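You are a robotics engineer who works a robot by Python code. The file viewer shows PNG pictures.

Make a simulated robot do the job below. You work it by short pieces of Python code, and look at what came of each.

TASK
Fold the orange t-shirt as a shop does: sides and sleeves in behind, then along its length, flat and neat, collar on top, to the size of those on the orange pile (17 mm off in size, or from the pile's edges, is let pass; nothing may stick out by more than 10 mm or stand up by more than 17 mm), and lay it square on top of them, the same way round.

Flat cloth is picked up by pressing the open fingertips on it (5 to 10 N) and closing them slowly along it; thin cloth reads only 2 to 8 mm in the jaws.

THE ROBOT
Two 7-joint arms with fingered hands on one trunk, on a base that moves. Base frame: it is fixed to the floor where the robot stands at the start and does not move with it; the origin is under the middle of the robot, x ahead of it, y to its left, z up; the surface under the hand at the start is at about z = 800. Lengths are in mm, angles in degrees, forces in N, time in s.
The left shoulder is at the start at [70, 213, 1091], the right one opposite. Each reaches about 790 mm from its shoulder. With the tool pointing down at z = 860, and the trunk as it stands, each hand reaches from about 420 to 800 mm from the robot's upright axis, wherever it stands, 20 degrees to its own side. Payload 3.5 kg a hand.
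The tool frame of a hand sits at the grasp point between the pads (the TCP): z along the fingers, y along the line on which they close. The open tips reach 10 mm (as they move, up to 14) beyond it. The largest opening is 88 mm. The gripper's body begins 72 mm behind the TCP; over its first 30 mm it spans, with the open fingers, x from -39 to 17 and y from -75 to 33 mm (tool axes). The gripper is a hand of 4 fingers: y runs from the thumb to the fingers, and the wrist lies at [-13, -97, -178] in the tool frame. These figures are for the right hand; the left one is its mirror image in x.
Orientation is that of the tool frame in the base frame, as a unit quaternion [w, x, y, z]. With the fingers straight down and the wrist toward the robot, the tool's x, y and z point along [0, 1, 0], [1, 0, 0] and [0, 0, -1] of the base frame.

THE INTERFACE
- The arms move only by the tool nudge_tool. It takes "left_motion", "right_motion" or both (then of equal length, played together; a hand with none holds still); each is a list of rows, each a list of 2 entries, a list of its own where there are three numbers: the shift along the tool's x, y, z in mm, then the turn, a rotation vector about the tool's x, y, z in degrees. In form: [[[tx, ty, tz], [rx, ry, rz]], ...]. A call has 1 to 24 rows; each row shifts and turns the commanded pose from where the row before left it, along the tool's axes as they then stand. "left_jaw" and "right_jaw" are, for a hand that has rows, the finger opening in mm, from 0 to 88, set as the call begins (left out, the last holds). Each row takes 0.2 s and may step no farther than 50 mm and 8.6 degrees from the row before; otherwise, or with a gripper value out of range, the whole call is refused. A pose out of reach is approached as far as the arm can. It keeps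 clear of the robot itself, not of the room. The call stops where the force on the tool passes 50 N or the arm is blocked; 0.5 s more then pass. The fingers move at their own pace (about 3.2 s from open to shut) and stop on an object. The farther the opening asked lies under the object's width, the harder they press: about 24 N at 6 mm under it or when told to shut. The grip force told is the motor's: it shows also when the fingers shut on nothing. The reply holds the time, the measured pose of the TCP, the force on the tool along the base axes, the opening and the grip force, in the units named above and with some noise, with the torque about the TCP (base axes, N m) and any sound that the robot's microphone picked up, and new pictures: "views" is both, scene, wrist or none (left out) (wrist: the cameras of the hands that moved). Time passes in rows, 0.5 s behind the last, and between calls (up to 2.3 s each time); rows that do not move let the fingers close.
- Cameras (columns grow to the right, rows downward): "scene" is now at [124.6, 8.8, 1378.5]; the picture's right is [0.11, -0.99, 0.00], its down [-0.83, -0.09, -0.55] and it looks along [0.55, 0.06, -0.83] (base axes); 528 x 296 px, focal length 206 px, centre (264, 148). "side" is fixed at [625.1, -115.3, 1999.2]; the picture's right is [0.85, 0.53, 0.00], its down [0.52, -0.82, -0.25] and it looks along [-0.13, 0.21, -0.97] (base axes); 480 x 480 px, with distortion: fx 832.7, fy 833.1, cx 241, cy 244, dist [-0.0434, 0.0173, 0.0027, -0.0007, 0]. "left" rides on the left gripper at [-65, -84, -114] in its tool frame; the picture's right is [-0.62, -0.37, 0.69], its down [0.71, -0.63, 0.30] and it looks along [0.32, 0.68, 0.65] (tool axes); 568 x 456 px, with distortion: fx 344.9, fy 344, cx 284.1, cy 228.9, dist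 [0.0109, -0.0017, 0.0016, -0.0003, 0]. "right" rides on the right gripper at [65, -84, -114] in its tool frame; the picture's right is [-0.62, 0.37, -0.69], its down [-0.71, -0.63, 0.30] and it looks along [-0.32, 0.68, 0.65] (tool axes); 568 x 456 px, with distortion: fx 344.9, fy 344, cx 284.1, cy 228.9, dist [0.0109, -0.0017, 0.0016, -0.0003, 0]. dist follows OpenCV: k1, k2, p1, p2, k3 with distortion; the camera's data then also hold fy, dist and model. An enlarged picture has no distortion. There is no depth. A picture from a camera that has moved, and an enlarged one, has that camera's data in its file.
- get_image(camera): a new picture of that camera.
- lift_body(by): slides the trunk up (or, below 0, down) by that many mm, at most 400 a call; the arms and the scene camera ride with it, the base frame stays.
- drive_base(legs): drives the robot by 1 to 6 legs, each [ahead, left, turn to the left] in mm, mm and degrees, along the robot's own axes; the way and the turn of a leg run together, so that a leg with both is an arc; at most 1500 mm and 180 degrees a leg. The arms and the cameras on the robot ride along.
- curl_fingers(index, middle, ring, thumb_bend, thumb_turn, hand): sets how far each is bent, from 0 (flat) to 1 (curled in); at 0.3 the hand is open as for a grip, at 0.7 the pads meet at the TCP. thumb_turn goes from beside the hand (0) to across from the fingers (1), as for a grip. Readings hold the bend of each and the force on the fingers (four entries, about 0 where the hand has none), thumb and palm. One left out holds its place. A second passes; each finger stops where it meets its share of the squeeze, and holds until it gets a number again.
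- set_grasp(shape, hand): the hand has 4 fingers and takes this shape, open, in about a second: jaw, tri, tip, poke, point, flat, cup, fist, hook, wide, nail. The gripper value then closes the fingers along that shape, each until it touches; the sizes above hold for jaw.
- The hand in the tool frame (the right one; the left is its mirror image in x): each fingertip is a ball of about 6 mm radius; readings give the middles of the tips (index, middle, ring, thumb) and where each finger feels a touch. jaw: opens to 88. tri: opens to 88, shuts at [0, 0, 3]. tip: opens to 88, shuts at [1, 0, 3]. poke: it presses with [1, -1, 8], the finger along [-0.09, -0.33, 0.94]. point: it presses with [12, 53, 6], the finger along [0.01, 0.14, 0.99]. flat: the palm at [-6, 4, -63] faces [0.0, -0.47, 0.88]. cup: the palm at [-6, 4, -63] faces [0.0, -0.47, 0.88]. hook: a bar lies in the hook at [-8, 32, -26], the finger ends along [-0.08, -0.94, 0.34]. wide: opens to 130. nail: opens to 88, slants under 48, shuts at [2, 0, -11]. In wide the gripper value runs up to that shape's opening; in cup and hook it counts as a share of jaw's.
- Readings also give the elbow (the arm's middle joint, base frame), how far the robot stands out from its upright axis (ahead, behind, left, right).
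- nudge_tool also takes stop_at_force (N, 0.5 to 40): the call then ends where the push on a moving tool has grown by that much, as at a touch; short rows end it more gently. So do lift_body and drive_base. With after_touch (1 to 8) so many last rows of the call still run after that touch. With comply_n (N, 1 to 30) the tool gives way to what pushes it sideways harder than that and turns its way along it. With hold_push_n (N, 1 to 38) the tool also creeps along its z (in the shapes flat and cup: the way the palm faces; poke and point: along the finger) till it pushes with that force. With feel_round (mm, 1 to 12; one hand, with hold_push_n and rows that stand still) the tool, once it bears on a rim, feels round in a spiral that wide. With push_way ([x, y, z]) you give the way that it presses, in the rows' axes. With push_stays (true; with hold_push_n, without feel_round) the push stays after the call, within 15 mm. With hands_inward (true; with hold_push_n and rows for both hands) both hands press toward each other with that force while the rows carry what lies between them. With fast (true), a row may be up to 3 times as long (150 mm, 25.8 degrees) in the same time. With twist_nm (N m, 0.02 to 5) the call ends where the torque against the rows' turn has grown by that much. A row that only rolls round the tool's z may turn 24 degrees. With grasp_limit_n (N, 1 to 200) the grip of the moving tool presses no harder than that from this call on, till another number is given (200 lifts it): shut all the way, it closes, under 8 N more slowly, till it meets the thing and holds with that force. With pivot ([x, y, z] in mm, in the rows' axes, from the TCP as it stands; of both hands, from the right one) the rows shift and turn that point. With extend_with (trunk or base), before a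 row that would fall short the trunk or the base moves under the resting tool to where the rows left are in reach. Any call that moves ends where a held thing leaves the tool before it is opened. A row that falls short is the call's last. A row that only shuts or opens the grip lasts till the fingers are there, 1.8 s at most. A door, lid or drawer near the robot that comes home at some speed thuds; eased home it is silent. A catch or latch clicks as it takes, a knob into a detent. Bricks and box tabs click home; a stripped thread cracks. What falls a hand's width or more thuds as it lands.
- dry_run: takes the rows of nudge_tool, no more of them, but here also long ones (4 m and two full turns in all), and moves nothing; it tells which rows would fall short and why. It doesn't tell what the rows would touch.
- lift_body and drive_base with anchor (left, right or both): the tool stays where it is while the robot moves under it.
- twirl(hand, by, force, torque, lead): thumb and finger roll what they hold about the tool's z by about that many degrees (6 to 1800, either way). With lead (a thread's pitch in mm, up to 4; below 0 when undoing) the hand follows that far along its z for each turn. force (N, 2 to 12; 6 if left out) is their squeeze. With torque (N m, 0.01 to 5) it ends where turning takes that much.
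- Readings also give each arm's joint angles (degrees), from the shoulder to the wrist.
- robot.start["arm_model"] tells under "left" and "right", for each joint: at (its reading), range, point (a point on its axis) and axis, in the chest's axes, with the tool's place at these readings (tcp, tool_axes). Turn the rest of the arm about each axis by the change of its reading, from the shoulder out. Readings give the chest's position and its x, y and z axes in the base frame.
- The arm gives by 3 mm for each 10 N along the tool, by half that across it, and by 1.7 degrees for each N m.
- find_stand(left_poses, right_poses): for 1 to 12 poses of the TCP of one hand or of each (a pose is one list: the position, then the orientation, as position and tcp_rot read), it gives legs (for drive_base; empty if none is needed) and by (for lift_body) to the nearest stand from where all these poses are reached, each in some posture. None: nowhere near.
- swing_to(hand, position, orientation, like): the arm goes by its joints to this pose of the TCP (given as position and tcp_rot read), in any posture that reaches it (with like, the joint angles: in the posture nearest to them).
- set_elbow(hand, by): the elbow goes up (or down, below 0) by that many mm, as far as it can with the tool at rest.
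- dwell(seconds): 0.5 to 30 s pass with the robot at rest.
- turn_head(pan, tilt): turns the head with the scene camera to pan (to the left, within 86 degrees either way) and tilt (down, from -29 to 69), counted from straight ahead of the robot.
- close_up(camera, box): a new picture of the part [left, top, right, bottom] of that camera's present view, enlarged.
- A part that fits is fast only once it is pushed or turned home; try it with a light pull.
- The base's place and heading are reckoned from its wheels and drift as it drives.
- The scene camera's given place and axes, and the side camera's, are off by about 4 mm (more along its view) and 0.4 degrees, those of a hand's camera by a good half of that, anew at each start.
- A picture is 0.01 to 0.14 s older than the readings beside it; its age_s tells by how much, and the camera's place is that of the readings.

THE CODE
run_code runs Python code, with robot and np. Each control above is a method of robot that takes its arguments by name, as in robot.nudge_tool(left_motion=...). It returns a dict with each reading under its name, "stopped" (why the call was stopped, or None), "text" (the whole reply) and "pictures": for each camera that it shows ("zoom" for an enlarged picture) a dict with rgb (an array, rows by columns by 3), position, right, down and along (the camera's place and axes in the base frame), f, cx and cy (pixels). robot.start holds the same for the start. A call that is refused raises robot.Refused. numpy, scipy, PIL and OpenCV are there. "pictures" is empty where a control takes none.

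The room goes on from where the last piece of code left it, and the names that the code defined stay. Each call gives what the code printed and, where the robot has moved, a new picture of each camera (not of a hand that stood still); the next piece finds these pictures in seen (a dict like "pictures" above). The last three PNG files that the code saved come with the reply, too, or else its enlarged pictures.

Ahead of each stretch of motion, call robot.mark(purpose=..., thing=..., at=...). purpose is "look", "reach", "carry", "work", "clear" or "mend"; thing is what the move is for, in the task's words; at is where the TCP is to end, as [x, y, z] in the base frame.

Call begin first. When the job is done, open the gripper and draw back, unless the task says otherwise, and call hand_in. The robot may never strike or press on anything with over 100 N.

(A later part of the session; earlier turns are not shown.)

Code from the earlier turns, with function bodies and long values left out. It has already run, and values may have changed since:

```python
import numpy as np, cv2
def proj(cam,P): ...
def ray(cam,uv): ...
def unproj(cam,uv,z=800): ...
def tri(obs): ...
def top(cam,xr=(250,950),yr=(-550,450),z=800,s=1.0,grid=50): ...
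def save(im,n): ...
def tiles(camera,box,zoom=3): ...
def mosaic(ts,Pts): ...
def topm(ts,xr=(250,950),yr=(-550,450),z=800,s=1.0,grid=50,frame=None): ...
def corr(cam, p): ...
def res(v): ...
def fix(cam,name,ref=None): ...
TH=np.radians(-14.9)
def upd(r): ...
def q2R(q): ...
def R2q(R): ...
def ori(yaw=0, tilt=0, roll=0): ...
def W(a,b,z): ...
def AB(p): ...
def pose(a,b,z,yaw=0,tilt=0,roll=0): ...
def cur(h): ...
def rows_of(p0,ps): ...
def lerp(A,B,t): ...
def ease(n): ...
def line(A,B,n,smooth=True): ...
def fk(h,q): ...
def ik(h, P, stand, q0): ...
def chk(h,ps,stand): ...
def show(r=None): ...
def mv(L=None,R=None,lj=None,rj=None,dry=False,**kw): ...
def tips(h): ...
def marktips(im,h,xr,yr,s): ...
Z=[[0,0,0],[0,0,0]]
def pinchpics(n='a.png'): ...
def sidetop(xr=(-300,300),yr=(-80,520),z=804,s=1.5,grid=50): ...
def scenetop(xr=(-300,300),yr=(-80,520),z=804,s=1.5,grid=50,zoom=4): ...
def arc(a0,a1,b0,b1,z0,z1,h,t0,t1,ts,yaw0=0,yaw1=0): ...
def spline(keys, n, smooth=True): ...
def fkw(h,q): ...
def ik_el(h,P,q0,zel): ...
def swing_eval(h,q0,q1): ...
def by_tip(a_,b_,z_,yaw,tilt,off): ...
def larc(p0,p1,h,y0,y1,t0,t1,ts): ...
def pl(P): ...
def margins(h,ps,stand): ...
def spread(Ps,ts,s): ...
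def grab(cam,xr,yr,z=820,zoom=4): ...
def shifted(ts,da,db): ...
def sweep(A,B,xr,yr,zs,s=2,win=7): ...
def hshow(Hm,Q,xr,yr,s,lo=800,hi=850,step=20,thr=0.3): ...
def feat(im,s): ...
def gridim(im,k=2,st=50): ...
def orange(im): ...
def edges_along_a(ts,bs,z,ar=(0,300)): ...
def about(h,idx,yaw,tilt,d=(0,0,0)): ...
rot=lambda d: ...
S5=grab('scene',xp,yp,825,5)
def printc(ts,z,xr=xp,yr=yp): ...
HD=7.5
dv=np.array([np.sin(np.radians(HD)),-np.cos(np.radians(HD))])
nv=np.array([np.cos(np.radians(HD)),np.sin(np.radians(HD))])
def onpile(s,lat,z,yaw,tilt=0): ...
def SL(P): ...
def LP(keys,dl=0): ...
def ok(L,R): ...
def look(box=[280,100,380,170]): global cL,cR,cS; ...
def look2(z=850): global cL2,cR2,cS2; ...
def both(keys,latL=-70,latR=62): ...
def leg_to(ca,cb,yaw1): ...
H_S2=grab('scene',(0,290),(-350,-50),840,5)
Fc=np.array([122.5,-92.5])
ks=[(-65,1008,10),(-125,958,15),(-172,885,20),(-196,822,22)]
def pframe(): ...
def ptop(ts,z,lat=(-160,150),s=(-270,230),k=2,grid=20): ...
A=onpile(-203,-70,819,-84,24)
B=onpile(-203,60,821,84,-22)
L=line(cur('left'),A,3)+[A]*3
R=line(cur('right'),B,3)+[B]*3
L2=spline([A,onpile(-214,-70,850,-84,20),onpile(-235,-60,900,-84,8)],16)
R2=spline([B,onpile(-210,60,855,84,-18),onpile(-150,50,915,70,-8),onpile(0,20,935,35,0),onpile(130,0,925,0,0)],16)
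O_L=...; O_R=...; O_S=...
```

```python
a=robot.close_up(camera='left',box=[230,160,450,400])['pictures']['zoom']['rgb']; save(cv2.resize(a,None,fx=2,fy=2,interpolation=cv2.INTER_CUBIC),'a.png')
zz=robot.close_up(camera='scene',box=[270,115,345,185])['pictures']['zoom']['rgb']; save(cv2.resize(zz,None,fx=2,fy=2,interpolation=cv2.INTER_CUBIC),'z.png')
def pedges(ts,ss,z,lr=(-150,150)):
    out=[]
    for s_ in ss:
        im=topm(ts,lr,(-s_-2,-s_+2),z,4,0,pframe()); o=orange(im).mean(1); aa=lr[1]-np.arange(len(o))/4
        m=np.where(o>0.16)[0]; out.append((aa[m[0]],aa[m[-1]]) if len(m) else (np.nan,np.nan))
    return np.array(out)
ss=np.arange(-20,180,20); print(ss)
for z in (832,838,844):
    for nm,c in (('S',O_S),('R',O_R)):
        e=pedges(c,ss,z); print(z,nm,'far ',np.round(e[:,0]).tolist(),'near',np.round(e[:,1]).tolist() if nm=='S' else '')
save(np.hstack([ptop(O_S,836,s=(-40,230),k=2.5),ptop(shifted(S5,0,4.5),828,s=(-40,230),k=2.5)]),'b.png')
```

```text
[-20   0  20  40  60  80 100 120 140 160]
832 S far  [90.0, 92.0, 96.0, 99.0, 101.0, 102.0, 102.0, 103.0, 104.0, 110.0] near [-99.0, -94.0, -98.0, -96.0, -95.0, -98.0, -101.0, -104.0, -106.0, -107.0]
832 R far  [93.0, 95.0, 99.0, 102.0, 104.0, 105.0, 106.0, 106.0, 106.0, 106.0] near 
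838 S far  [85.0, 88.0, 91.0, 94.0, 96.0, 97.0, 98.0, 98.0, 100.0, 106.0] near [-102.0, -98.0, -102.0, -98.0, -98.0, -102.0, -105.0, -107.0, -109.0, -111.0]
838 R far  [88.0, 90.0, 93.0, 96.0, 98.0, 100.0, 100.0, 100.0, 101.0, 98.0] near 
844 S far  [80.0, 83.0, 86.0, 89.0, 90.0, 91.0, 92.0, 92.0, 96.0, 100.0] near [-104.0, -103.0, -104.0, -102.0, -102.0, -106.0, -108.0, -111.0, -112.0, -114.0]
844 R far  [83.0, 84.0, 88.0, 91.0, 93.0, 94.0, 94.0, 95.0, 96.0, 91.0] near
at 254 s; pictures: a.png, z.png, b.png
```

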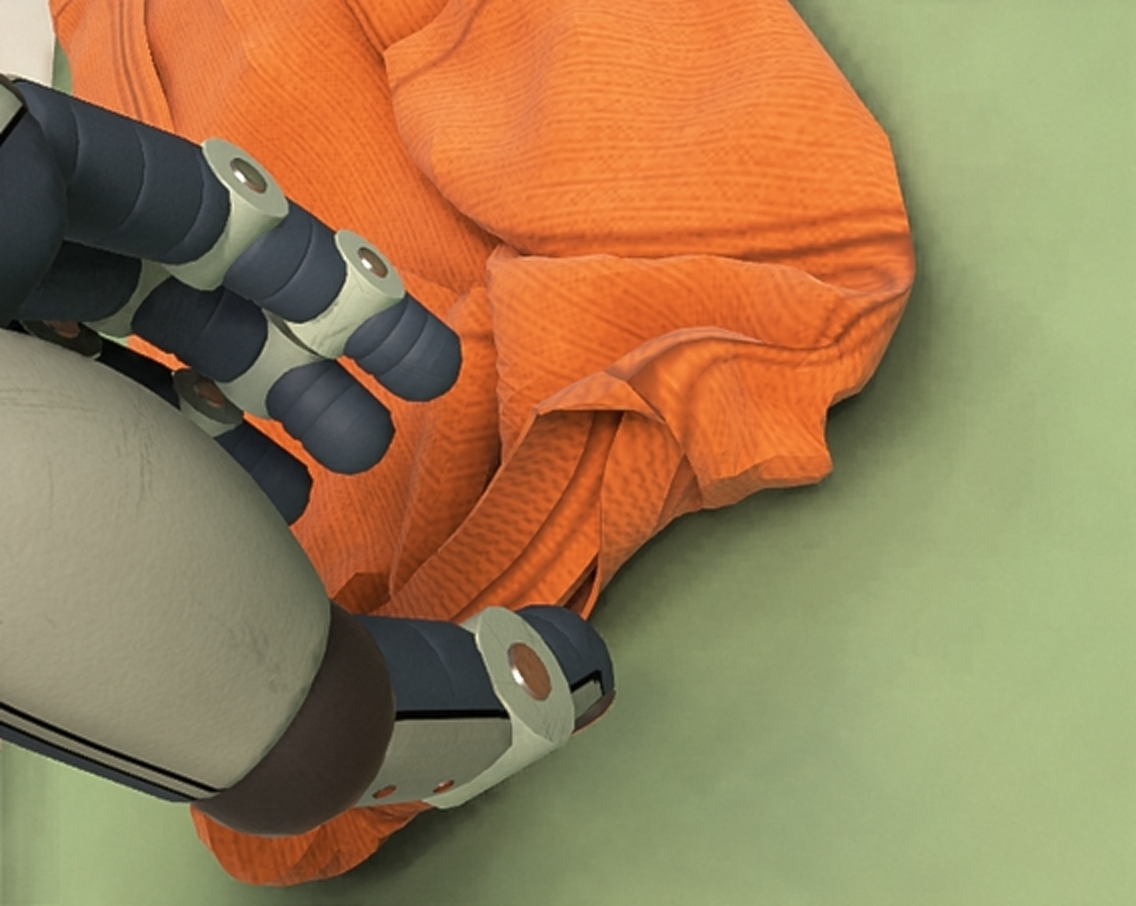

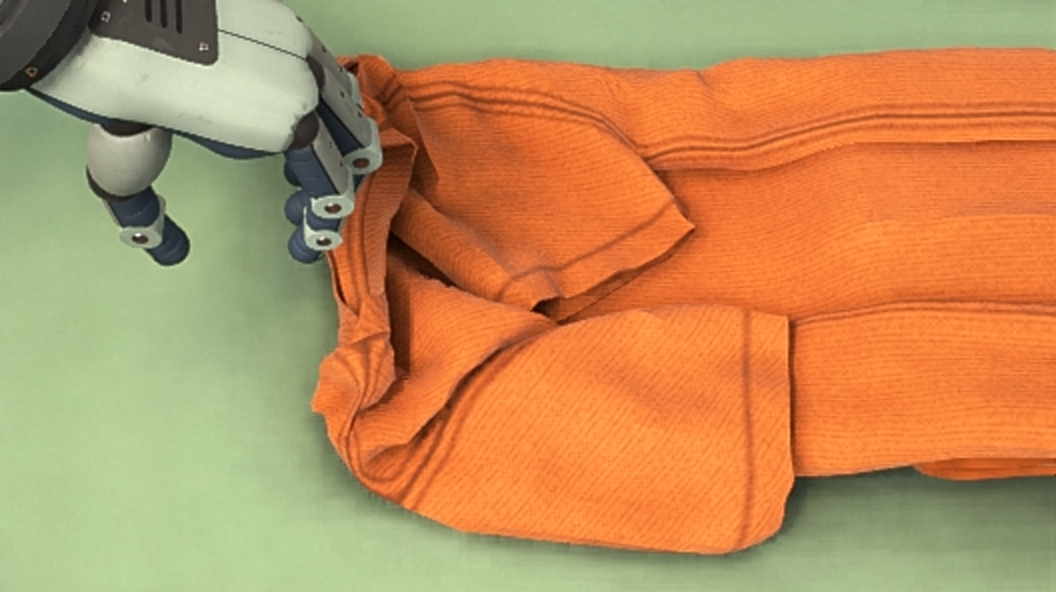

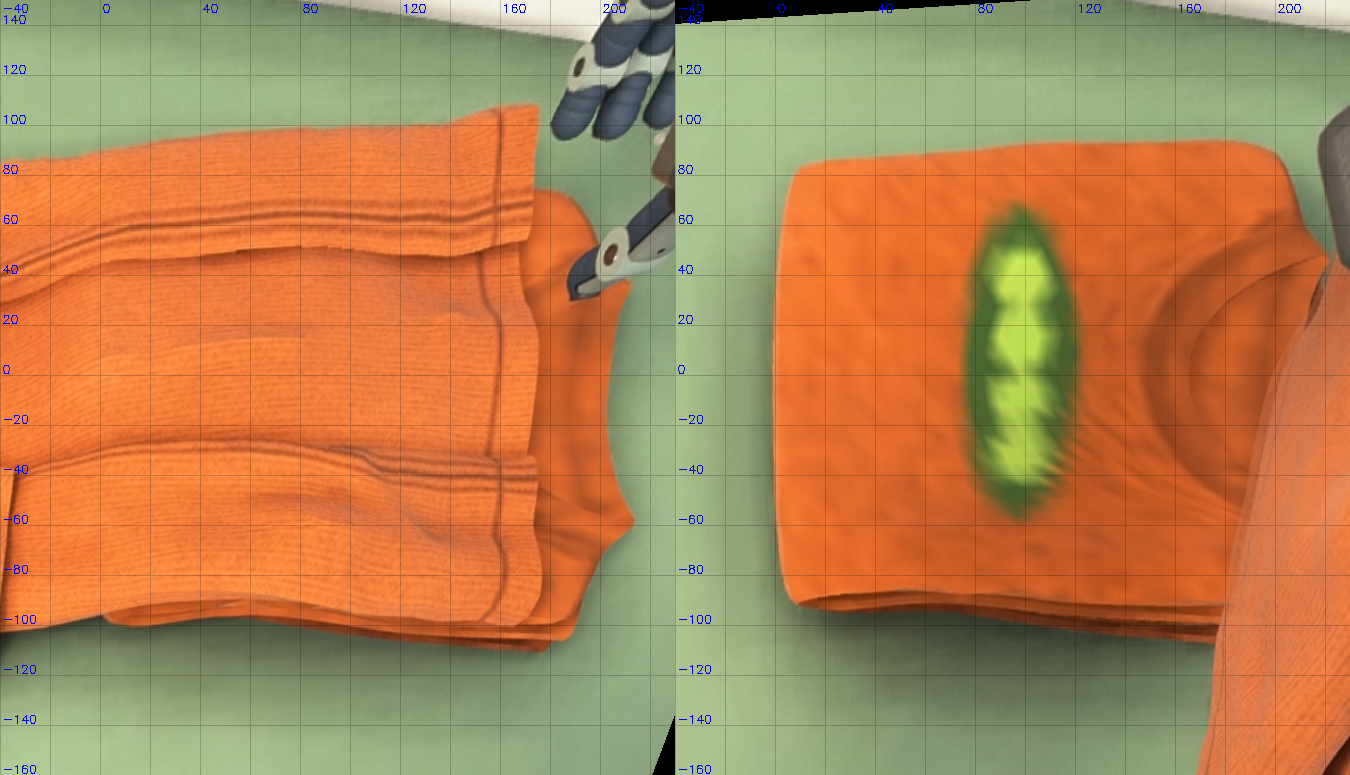

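```python
def psweep(A,B,lat,s,zs,k=2,win=7):
    sc=[]
    for z in zs:
        a_=feat(topm(A,lat,(-s[1],-s[0]),z,k,0,pframe()),k); b_=feat(topm(B,lat,(-s[1],-s[0]),z,k,0,pframe()),k)
        a_=np.clip(a_,-.03,.03); b_=np.clip(b_,-.03,.03)
        bl=lambda x:cv2.GaussianBlur(x,(0,0),win*k/1.5)
        sc.append(bl(a_*b_)/np.sqrt(bl(a_*a_)*bl(b_*b_)+1e-12))
    sc=np.array(sc); return np.array(zs)[sc.argmax(0)],sc.max(0)
def phs(A,B,lat,s,lo,hi):
    Hm,Q=psweep(A,B,lat,s,np.arange(lo,hi,1.5)); return hshow(Hm,Q,lat,(-s[1],-s[0]),2,lo,hi)
save(np.hstack([phs(O_S,O_L,(-140,120),(-240,0),800,860),phs(O_S,O_R,(-140,120),(-20,200),815,865)]),'a.png')
print(AB(O_S[0]['position']),AB(O_R[0]['position']),AB(O_L[0]['position']))
```

```text
[-293.72   91.7  1378.9 ] [  51.34 -169.06 1034.62] [ -54.21  214.51 1005.75]
at 254 s; pictures: a.png
```

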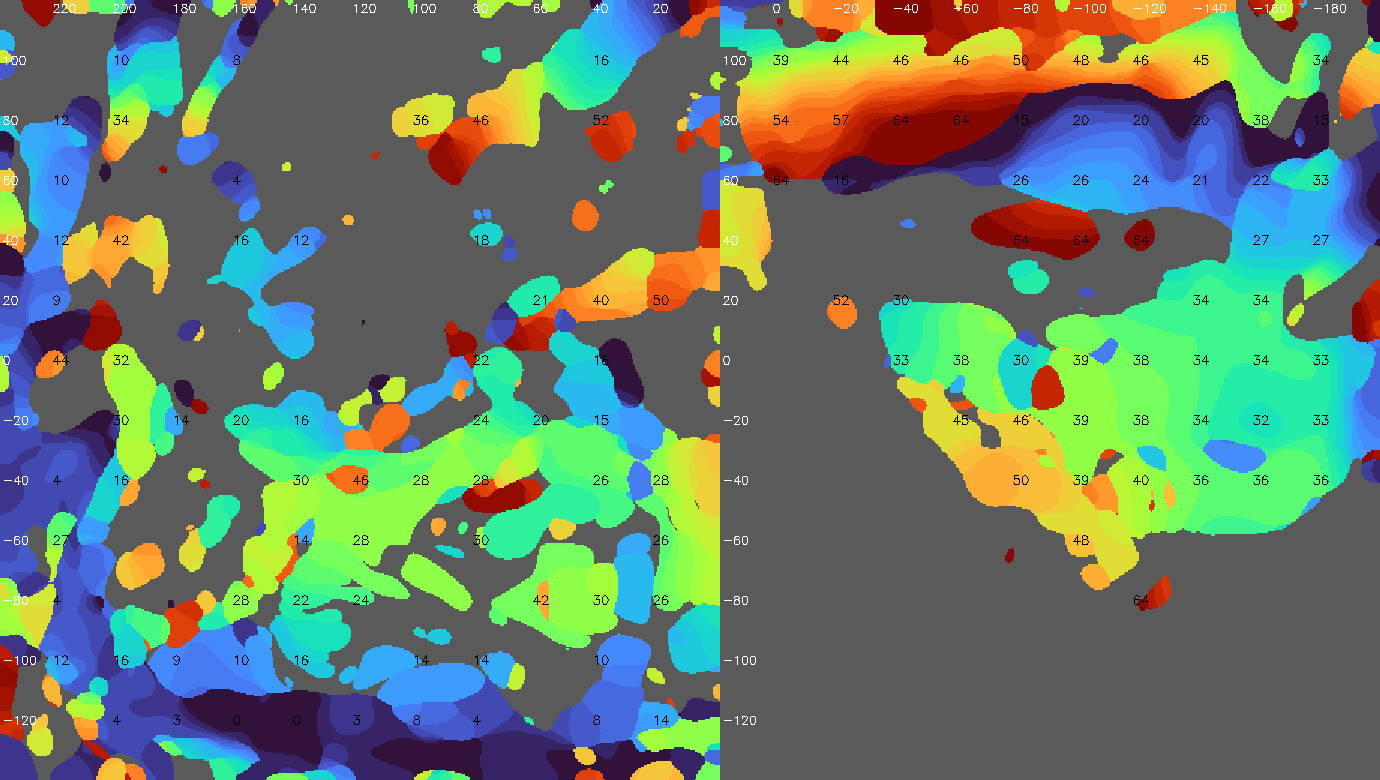

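```python
P1=onpile(143,9,880,0,0); P2=onpile(144,9,838,0,0)
R=line(cur('right'),P1,7,False)+line(P1,P2,5)+[P2]
if ok(None,R):
    robot.mark(purpose='mend',thing='orange t-shirt (draw the hem flaps in)',at=P2[0].round().tolist())
    r=mv(None,R,rj=88); show(); print(SL(tips('right')).round(1))
    O_R=[fix(t,'right') for t in tiles('right',[0,50,568,456],2)]
    O_S=grab('scene',(0,290),(-340,-60),836,5)
    save(np.hstack([ptop(O_S,836,s=(-40,230),k=2.5),ptop(O_R,836,s=(-40,230),k=2.5)]),'b.png')
```

```text
left abz [ 32.5 132.6 899.9] rot [ -5.5  -6.7 -76.2] F [-0.2  0.4  0.7] w 30.6 gf 0.0 ff [0.0, 0.1, 0.0, 0.1, 0.0, 0.0] q [115.  37.  60. 111.  23. -16. -88.]
right abz [ 149.3 -233.6  838.5] rot [-0.   0.3  7.7] F [0.2 0.5 1.6] w 87.5 gf 0.0 ff [0.1, 0.0, 0.0, 0.0, 0.1, 0.0] q [138.  38.   1. 105.   6.   5. -39.]
t 256.5 stopped None chest [-410.1   72.8 1090.2]
[[138.4  57.4 836.4]
 [152.9  57.8 835.1]
 [166.6  58.1 837.7]
 [143.1 -43.  837.3]]
at 257 s; pictures: scene, right, side, b.png
```

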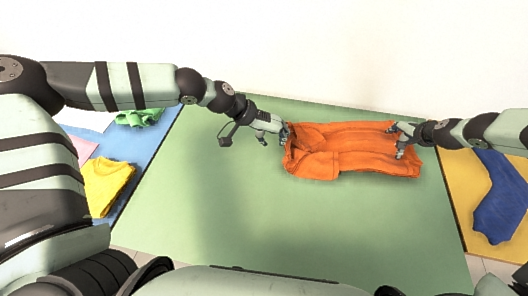

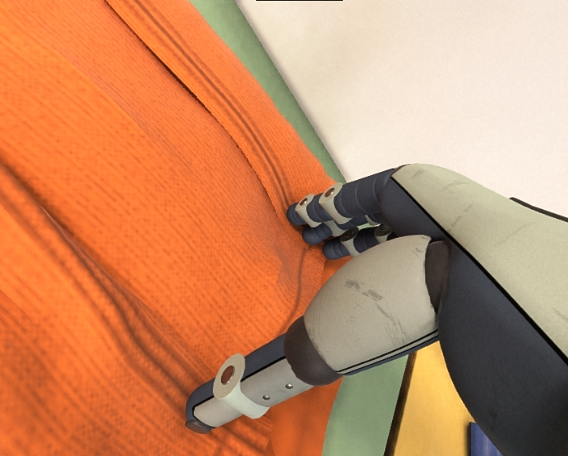

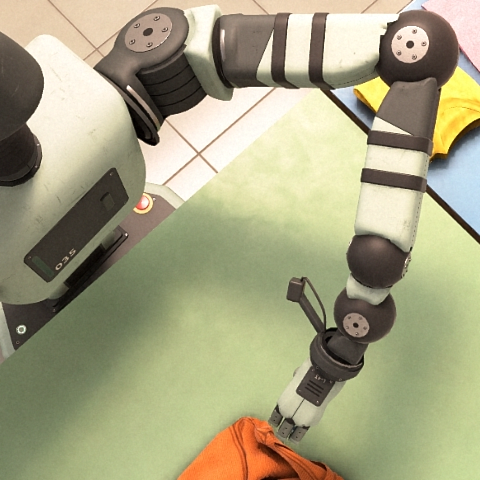

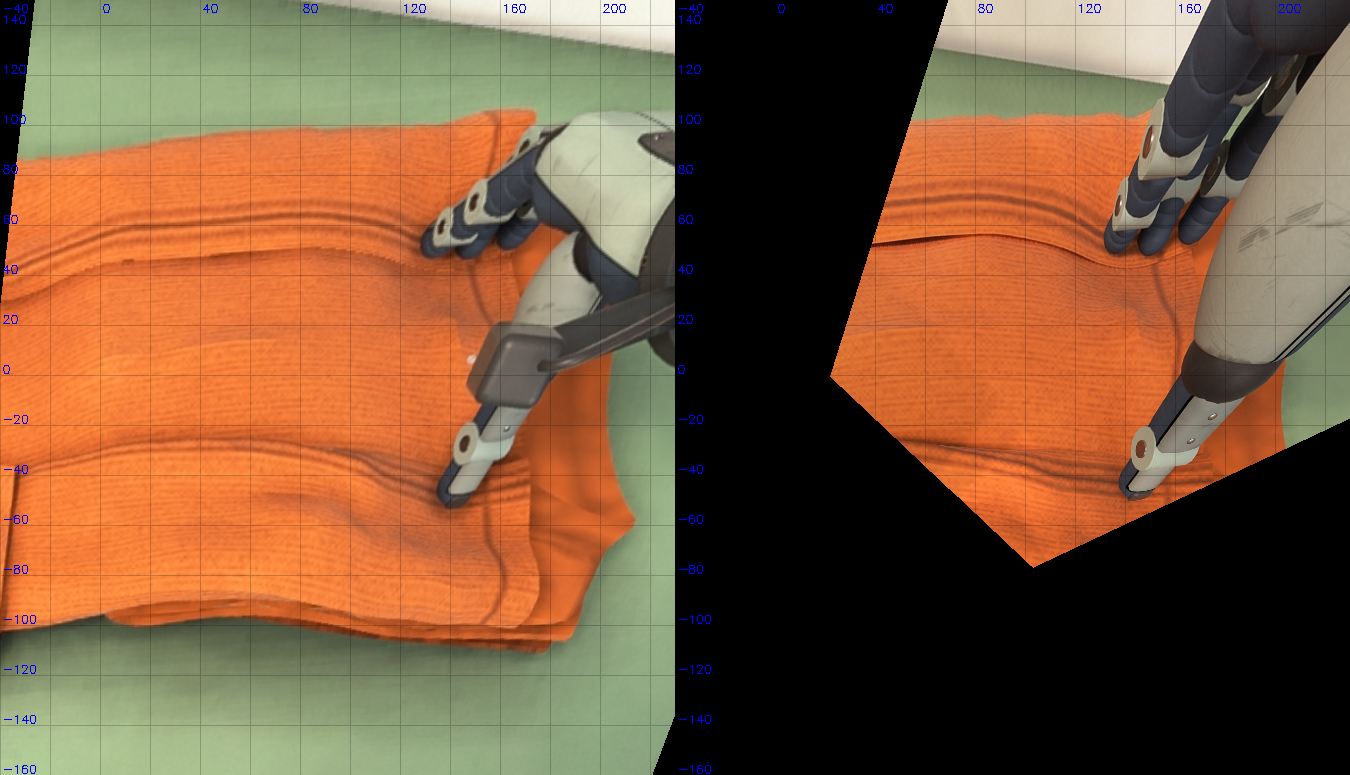

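```python
P3=onpile(168,2,837,0,0)
R=line(cur('right'),P3,9,False)+[P3]
robot.mark(purpose='mend',thing='orange t-shirt (draw the hem flaps in)',at=P3[0].round().tolist())
r=mv(None,R,rj=42); show(); print(SL(tips('right')).round(1))
O_R=[fix(t,'right') for t in tiles('right',[0,50,568,456],2)]
O_S=grab('scene',(-60,290),(-340,190),825,5)
save(ptop(O_S,836,k=3),'a.png'); save(ptop(O_R,836,s=(0,230),k=2.5),'b.png')
```

```text
left abz [ 32.6 132.7 899.9] rot [ -5.5  -6.7 -76.2] F [-0.3  0.2  0.5] w 30.6 gf 0.1 ff [0.0, 0.0, 0.0, 0.0, 0.0, 0.0] q [115.  37.  60. 111.  23. -16. -88.]
right abz [ 146.7 -258.2  836.6] rot [ 0.3 -0.   7.2] F [0.5 1.5 1.6] w 23.3 gf 1.0 ff [0.0, 0.0, 0.0, 0.0, 0.0, 0.1] q [139.  41.  -2. 103.   4.   4. -42.]
t 258.8 stopped None chest [-410.    72.9 1090.2]
[[162.4  18.  833.9]
 [176.4  19.2 833.2]
 [190.9  15.  836.2]
 [165.8 -14.1 834.9]]
at 259 s; pictures: scene, right, side, a.png, b.png
```

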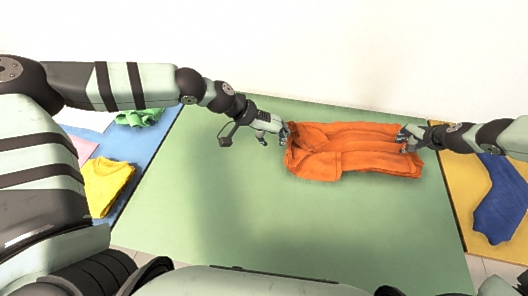

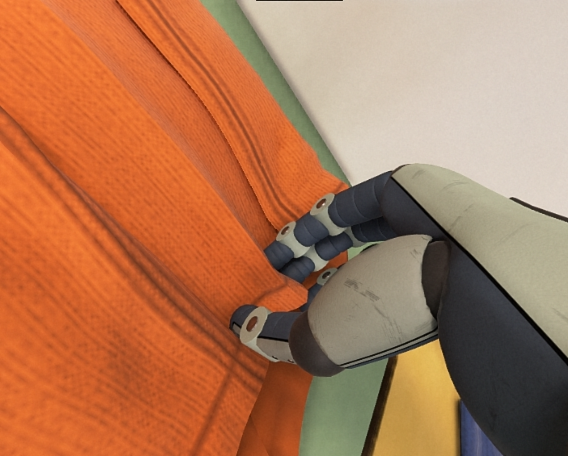

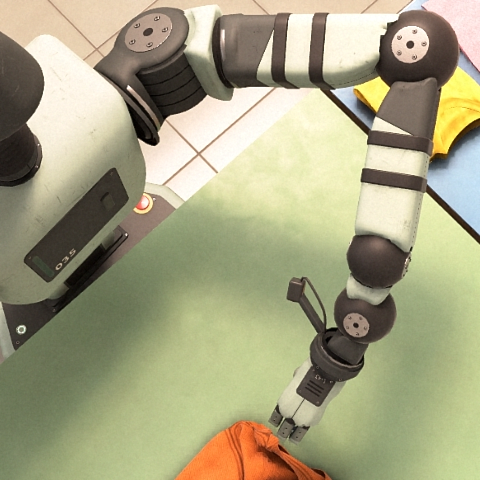

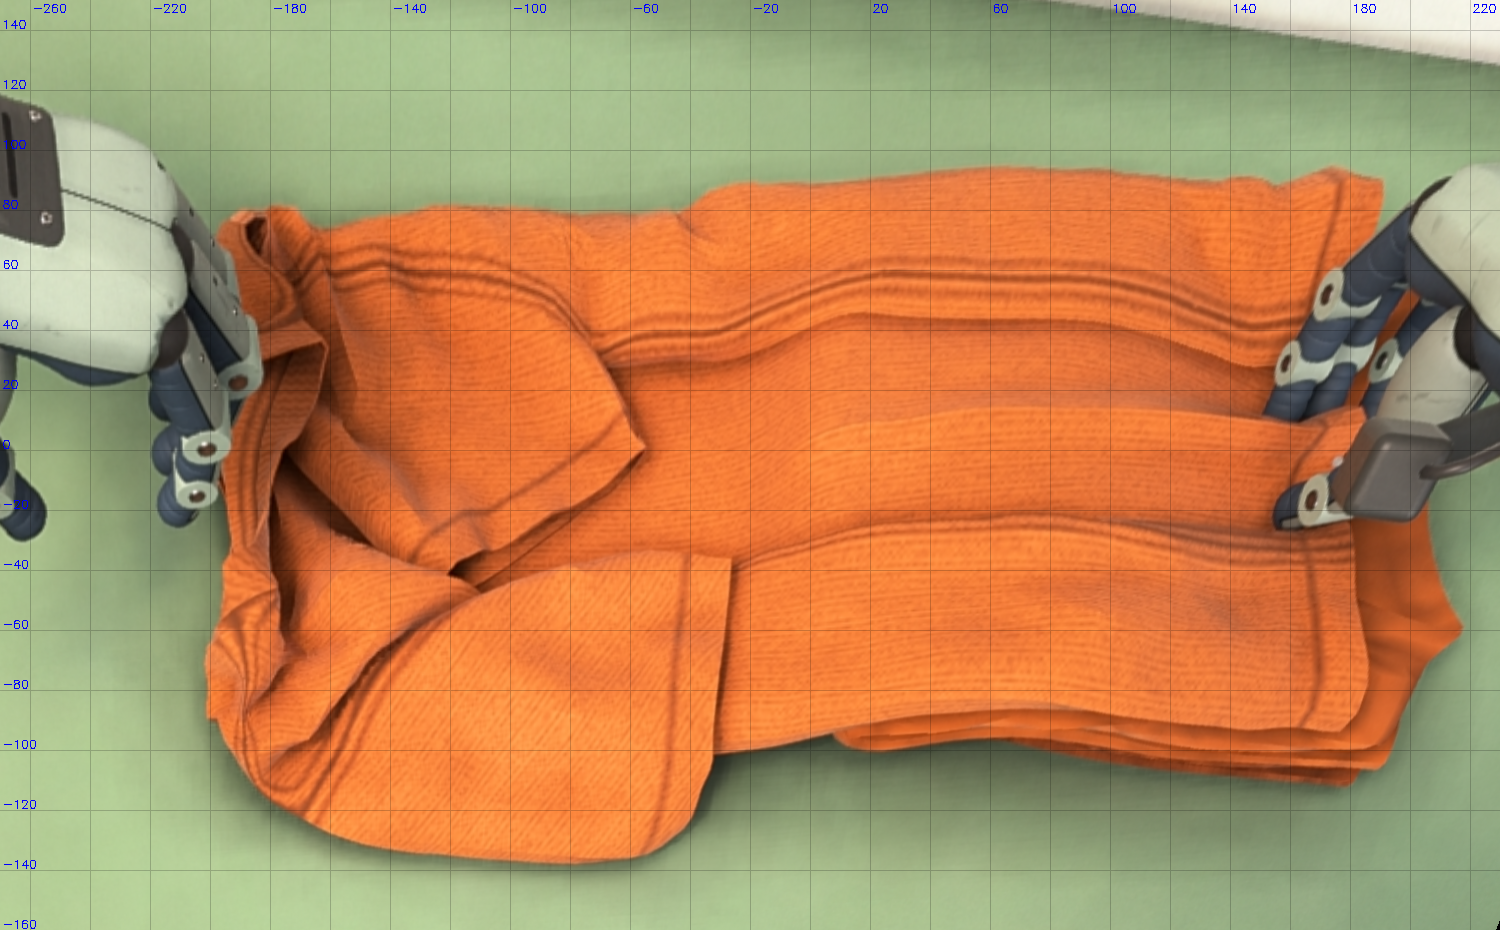

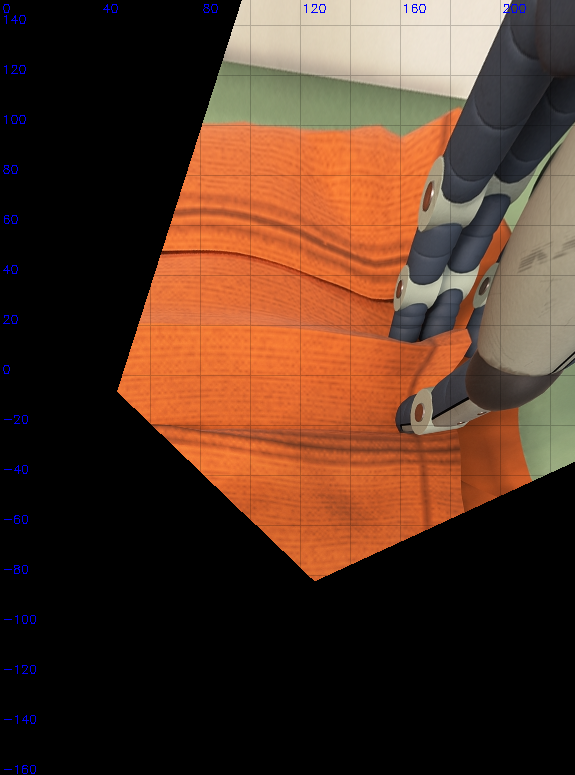

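```python
robot.mark(purpose='mend',thing='orange t-shirt (hem to the end of the pile)',at=onpile(185,2,838,0)[0].round().tolist())
r=upd(robot.nudge_tool(right_motion=[Z]*6,right_jaw=0,grasp_limit_n=12))
P4=onpile(185,2,839,0,0)
r=mv(None,line(cur('right'),P4,4)); show(); print(SL(tips('right')).round(1))
O_R=[fix(t,'right') for t in tiles('right',[0,50,568,456],2)]
O_S=grab('scene',(-60,290),(-340,190),825,5)
save(ptop(O_S,836,k=3),'a.png'); save(ptop(O_S,820,s=(-260,20),k=3.5),'b.png')
```

```text
left abz [ 32.5 132.4 899.9] rot [ -5.5  -6.7 -76.2] F [-0.2  0.1  0.5] w 30.6 gf 0.2 ff [0.1, 0.0, 0.0, 0.0, 0.0, 0.0] q [115.  37.  60. 111.  23. -16. -88.]
right abz [ 148.8 -275.9  839. ] rot [0.2 0.  7.8] F [0.  1.1 0.7] w 5.9 gf 11.9 ff [0.0, 0.0, 0.0, 0.0, 0.0, 0.0] q [140.  42.  -4. 101.   3.   1. -45.]
t 262.3 stopped None chest [-410.    72.6 1090.2]
[[181.2   9.6 835.3]
 [194.5   9.4 835.3]
 [208.5   5.4 838.8]
 [183.5  -3.4 838.1]]
at 263 s; pictures: scene, right, side, a.png, b.png
```

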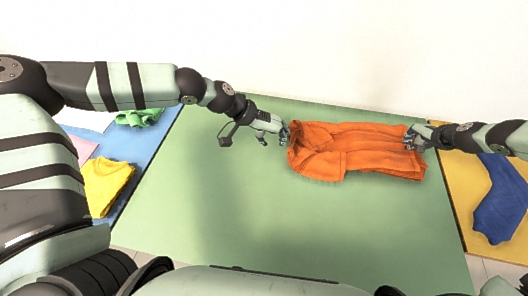

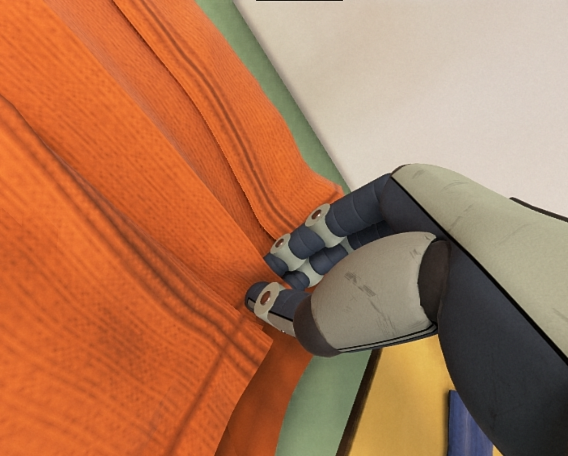

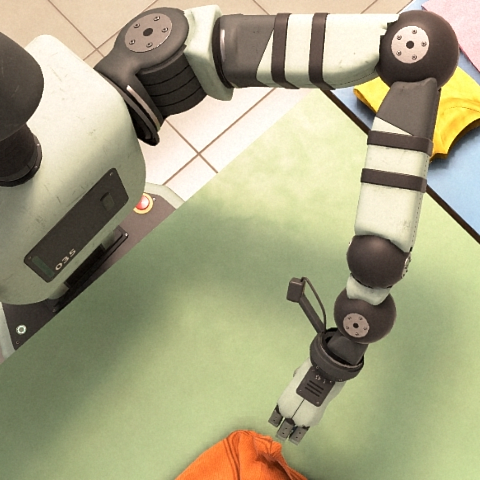

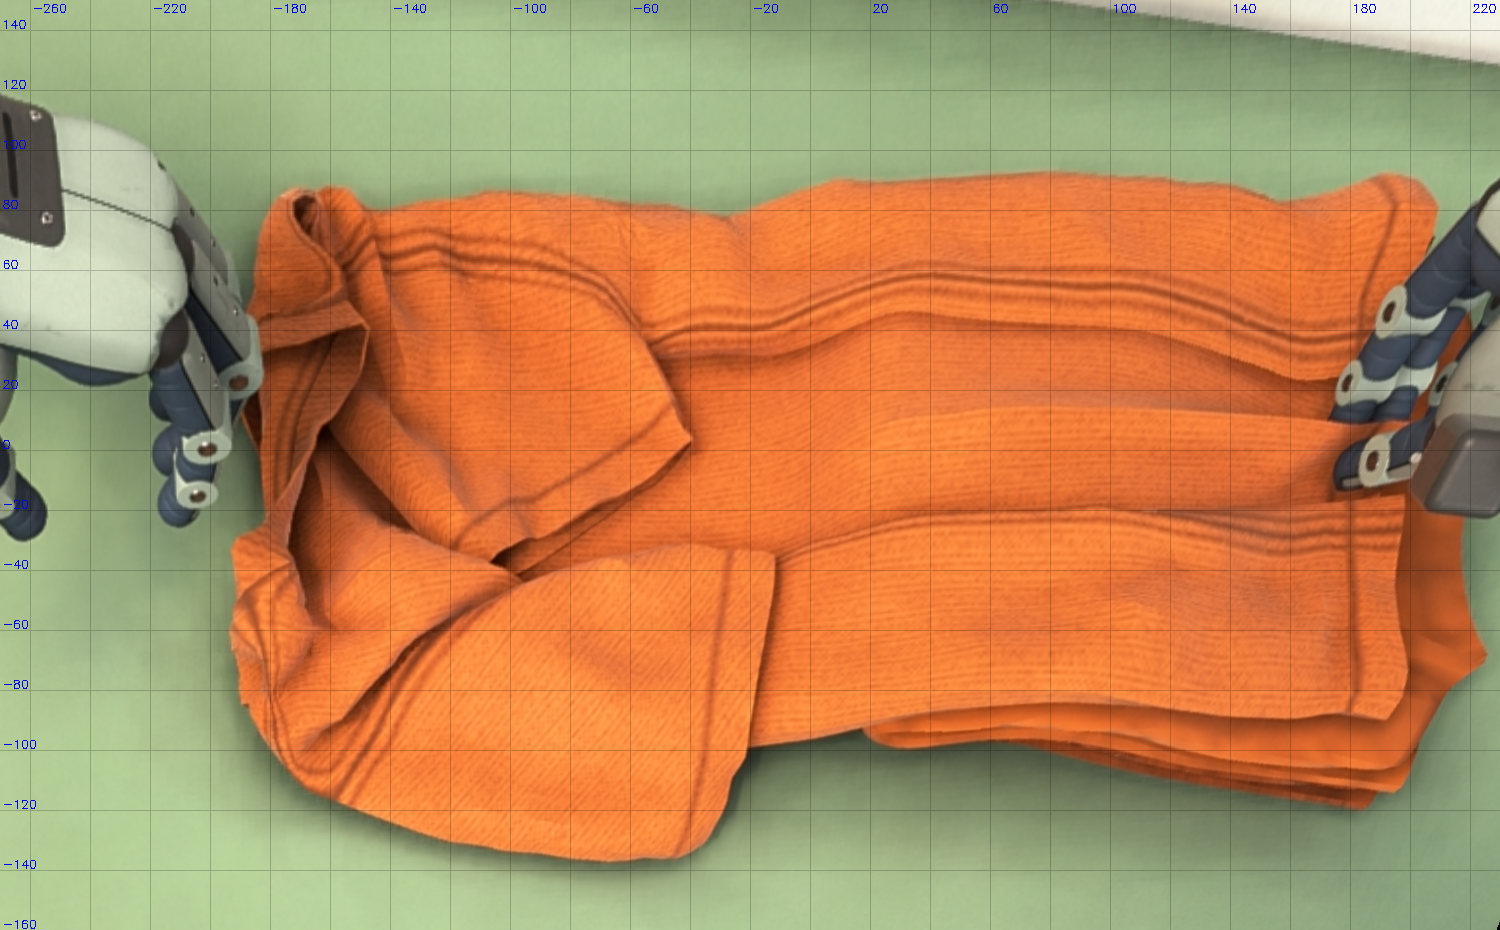

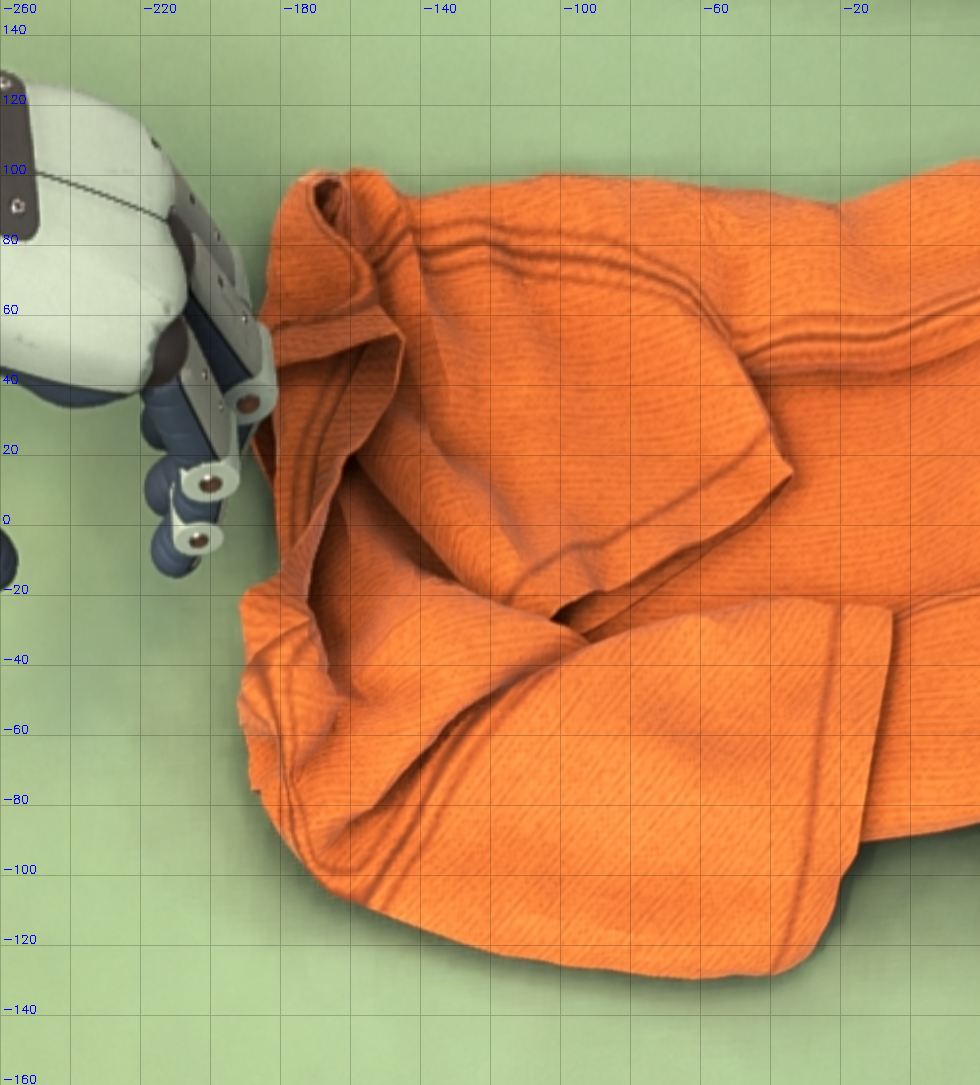

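```python
P_S=grab('scene',(0,290),(-360,-70),825,5)
save(np.vstack([ptop(P_S,828,lat=(-140,110),s=(-20,250),k=3),ptop(H_S2,828,lat=(-140,110),s=(-20,250),k=3)]),'a.png')
a=robot.close_up(camera='right',box=[170,200,430,456])['pictures']['zoom']['rgb']; save(cv2.resize(a,None,fx=2,fy=2,interpolation=cv2.INTER_CUBIC),'b.png')
zz=robot.close_up(camera='scene',box=[345,135,435,190])['pictures']['zoom']['rgb']; save(cv2.resize(zz,None,fx=2.4,fy=2.4,interpolation=cv2.INTER_CUBIC),'z.png')
```

```text
at 263 s; pictures: a.png, b.png, z.png
```

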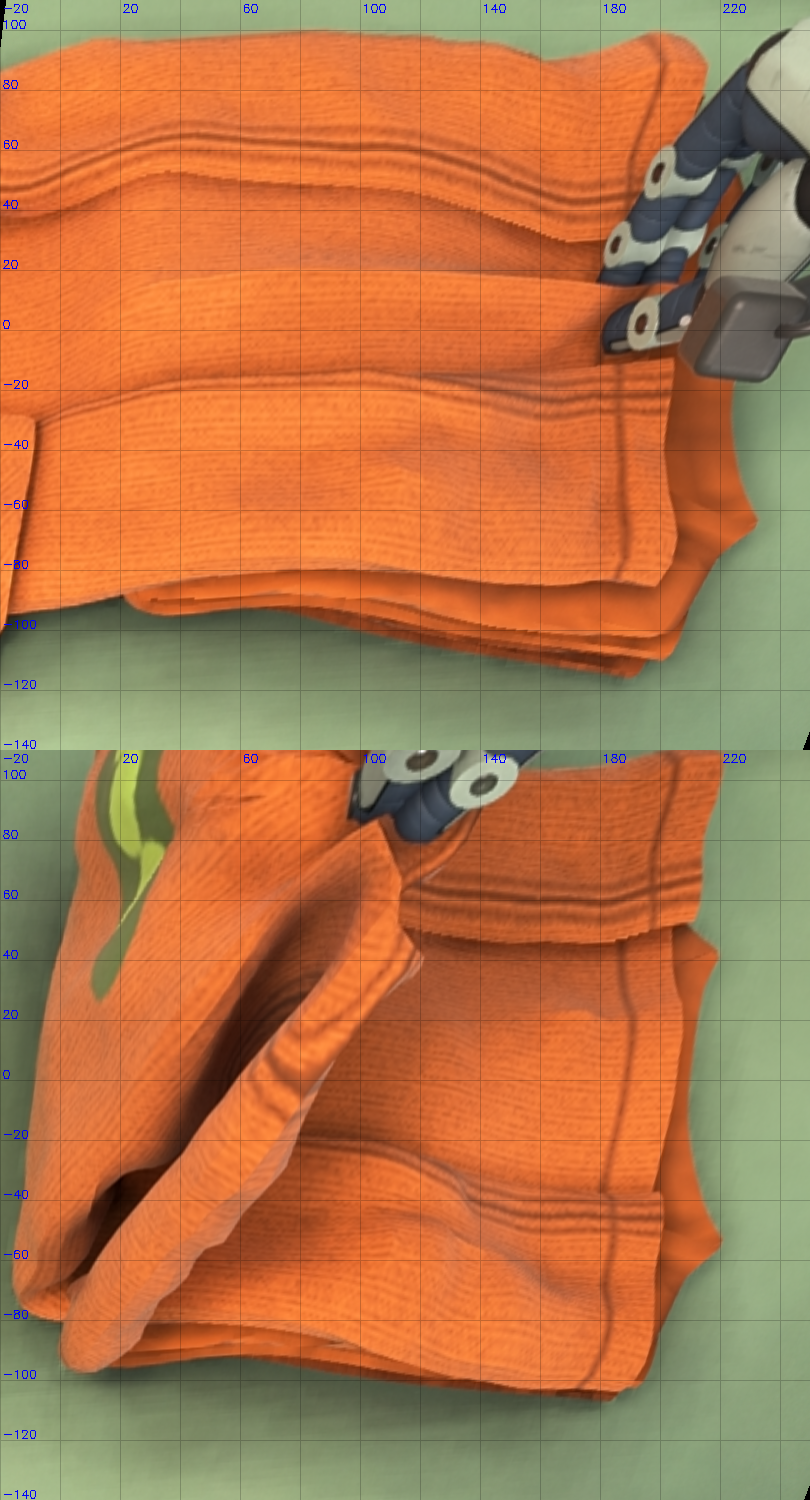

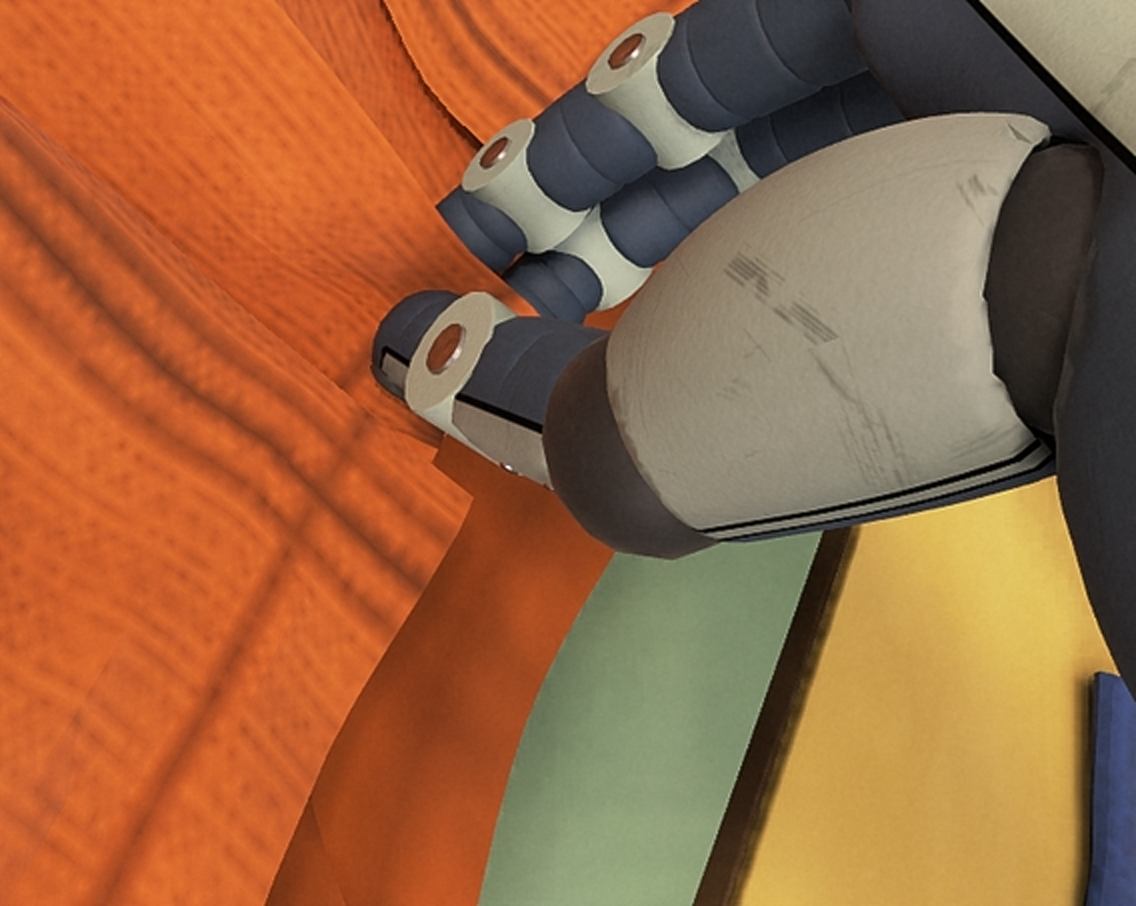

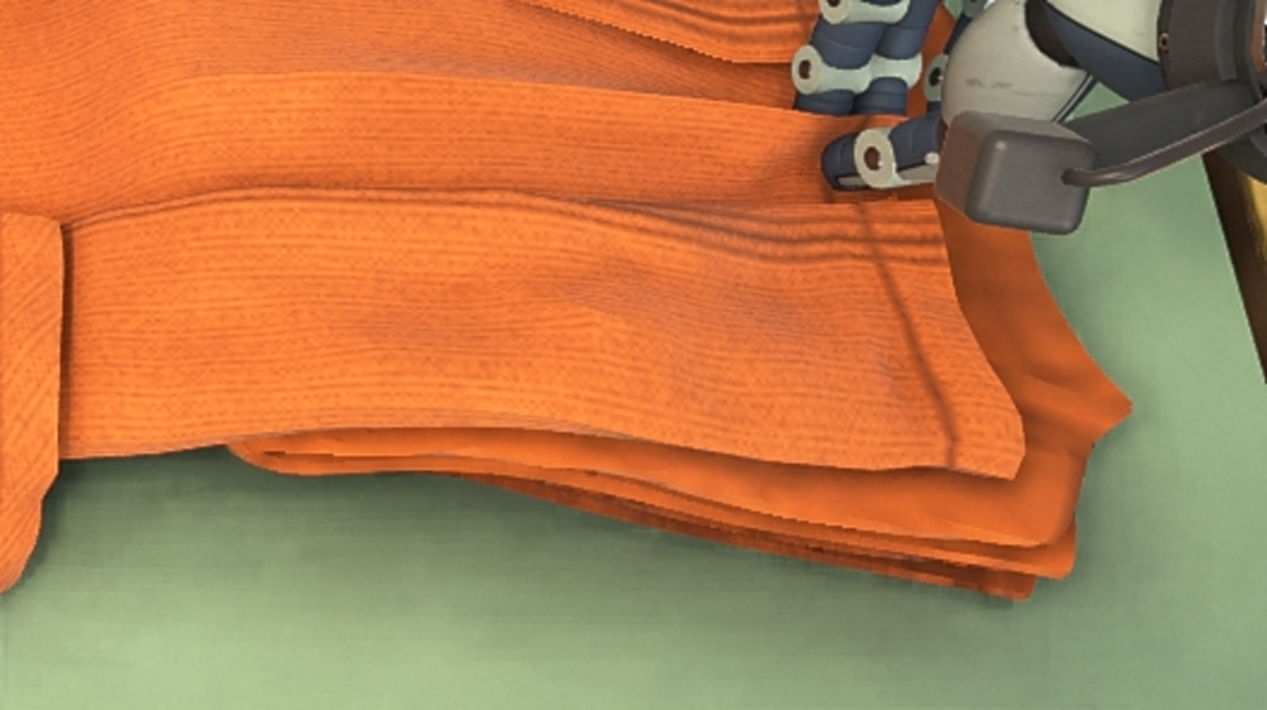

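```python
def setframe(fc,hd):
    global Fc,HD,dv,nv
    Fc=np.array(fc,float); HD=hd; dv=np.array([np.sin(np.radians(HD)),-np.cos(np.radians(HD))]); nv=np.array([np.cos(np.radians(HD)),np.sin(np.radians(HD))])
setframe([123.8,-106],5.0)
print(SL(cur('right')[0]))
s0,l0,_=SL(cur('right')[0])
R=spline([cur('right'),onpile(s0+1,l0,852,1.5),onpile(s0+12,l0-9,855,0),onpile(s0+14,l0-10,843,0)],8)
if ok(None,R):
    robot.mark(purpose='mend',thing='orange t-shirt (hem to the end of the pile)',at=R[-1][0].round().tolist())
    r=mv(None,R); show(); print(SL(tips('right')).round(1))
    O_S=grab('scene',(-60,290),(-360,190),825,5)
    save(ptop(O_S,836,k=3),'a.png'); save(ptop(O_S,820,s=(-260,20),k=3.5),'b.png')
```

```text
[171.46  10.05 839.  ]
left abz [ 32.5 132.3 899.9] rot [ -5.5  -6.7 -76.2] F [-0.2  0.3  0.6] w 30.6 gf 0.1 ff [0.0, 0.0, 0.0, 0.1, 0.0, 0.0] q [115.  37.  60. 111.  23. -16. -88.]
right abz [ 139.2 -290.8  842.5] rot [-0.   0.2  5.1] F [0.1 0.4 0.7] w 5.8 gf 12.6 ff [0.0, 0.1, 0.0, 0.1, 0.0, 0.1] q [142.  44.  -6. 102.   4.   1. -44.]
t 264.7 stopped None chest [-410.    72.5 1090.2]
[[181.4   6.8 838.8]
 [194.7   6.6 838.8]
 [208.6   2.5 842.4]
 [183.6  -6.2 841.6]]
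at 266 s; pictures: scene, right, side, a.png, b.png
```

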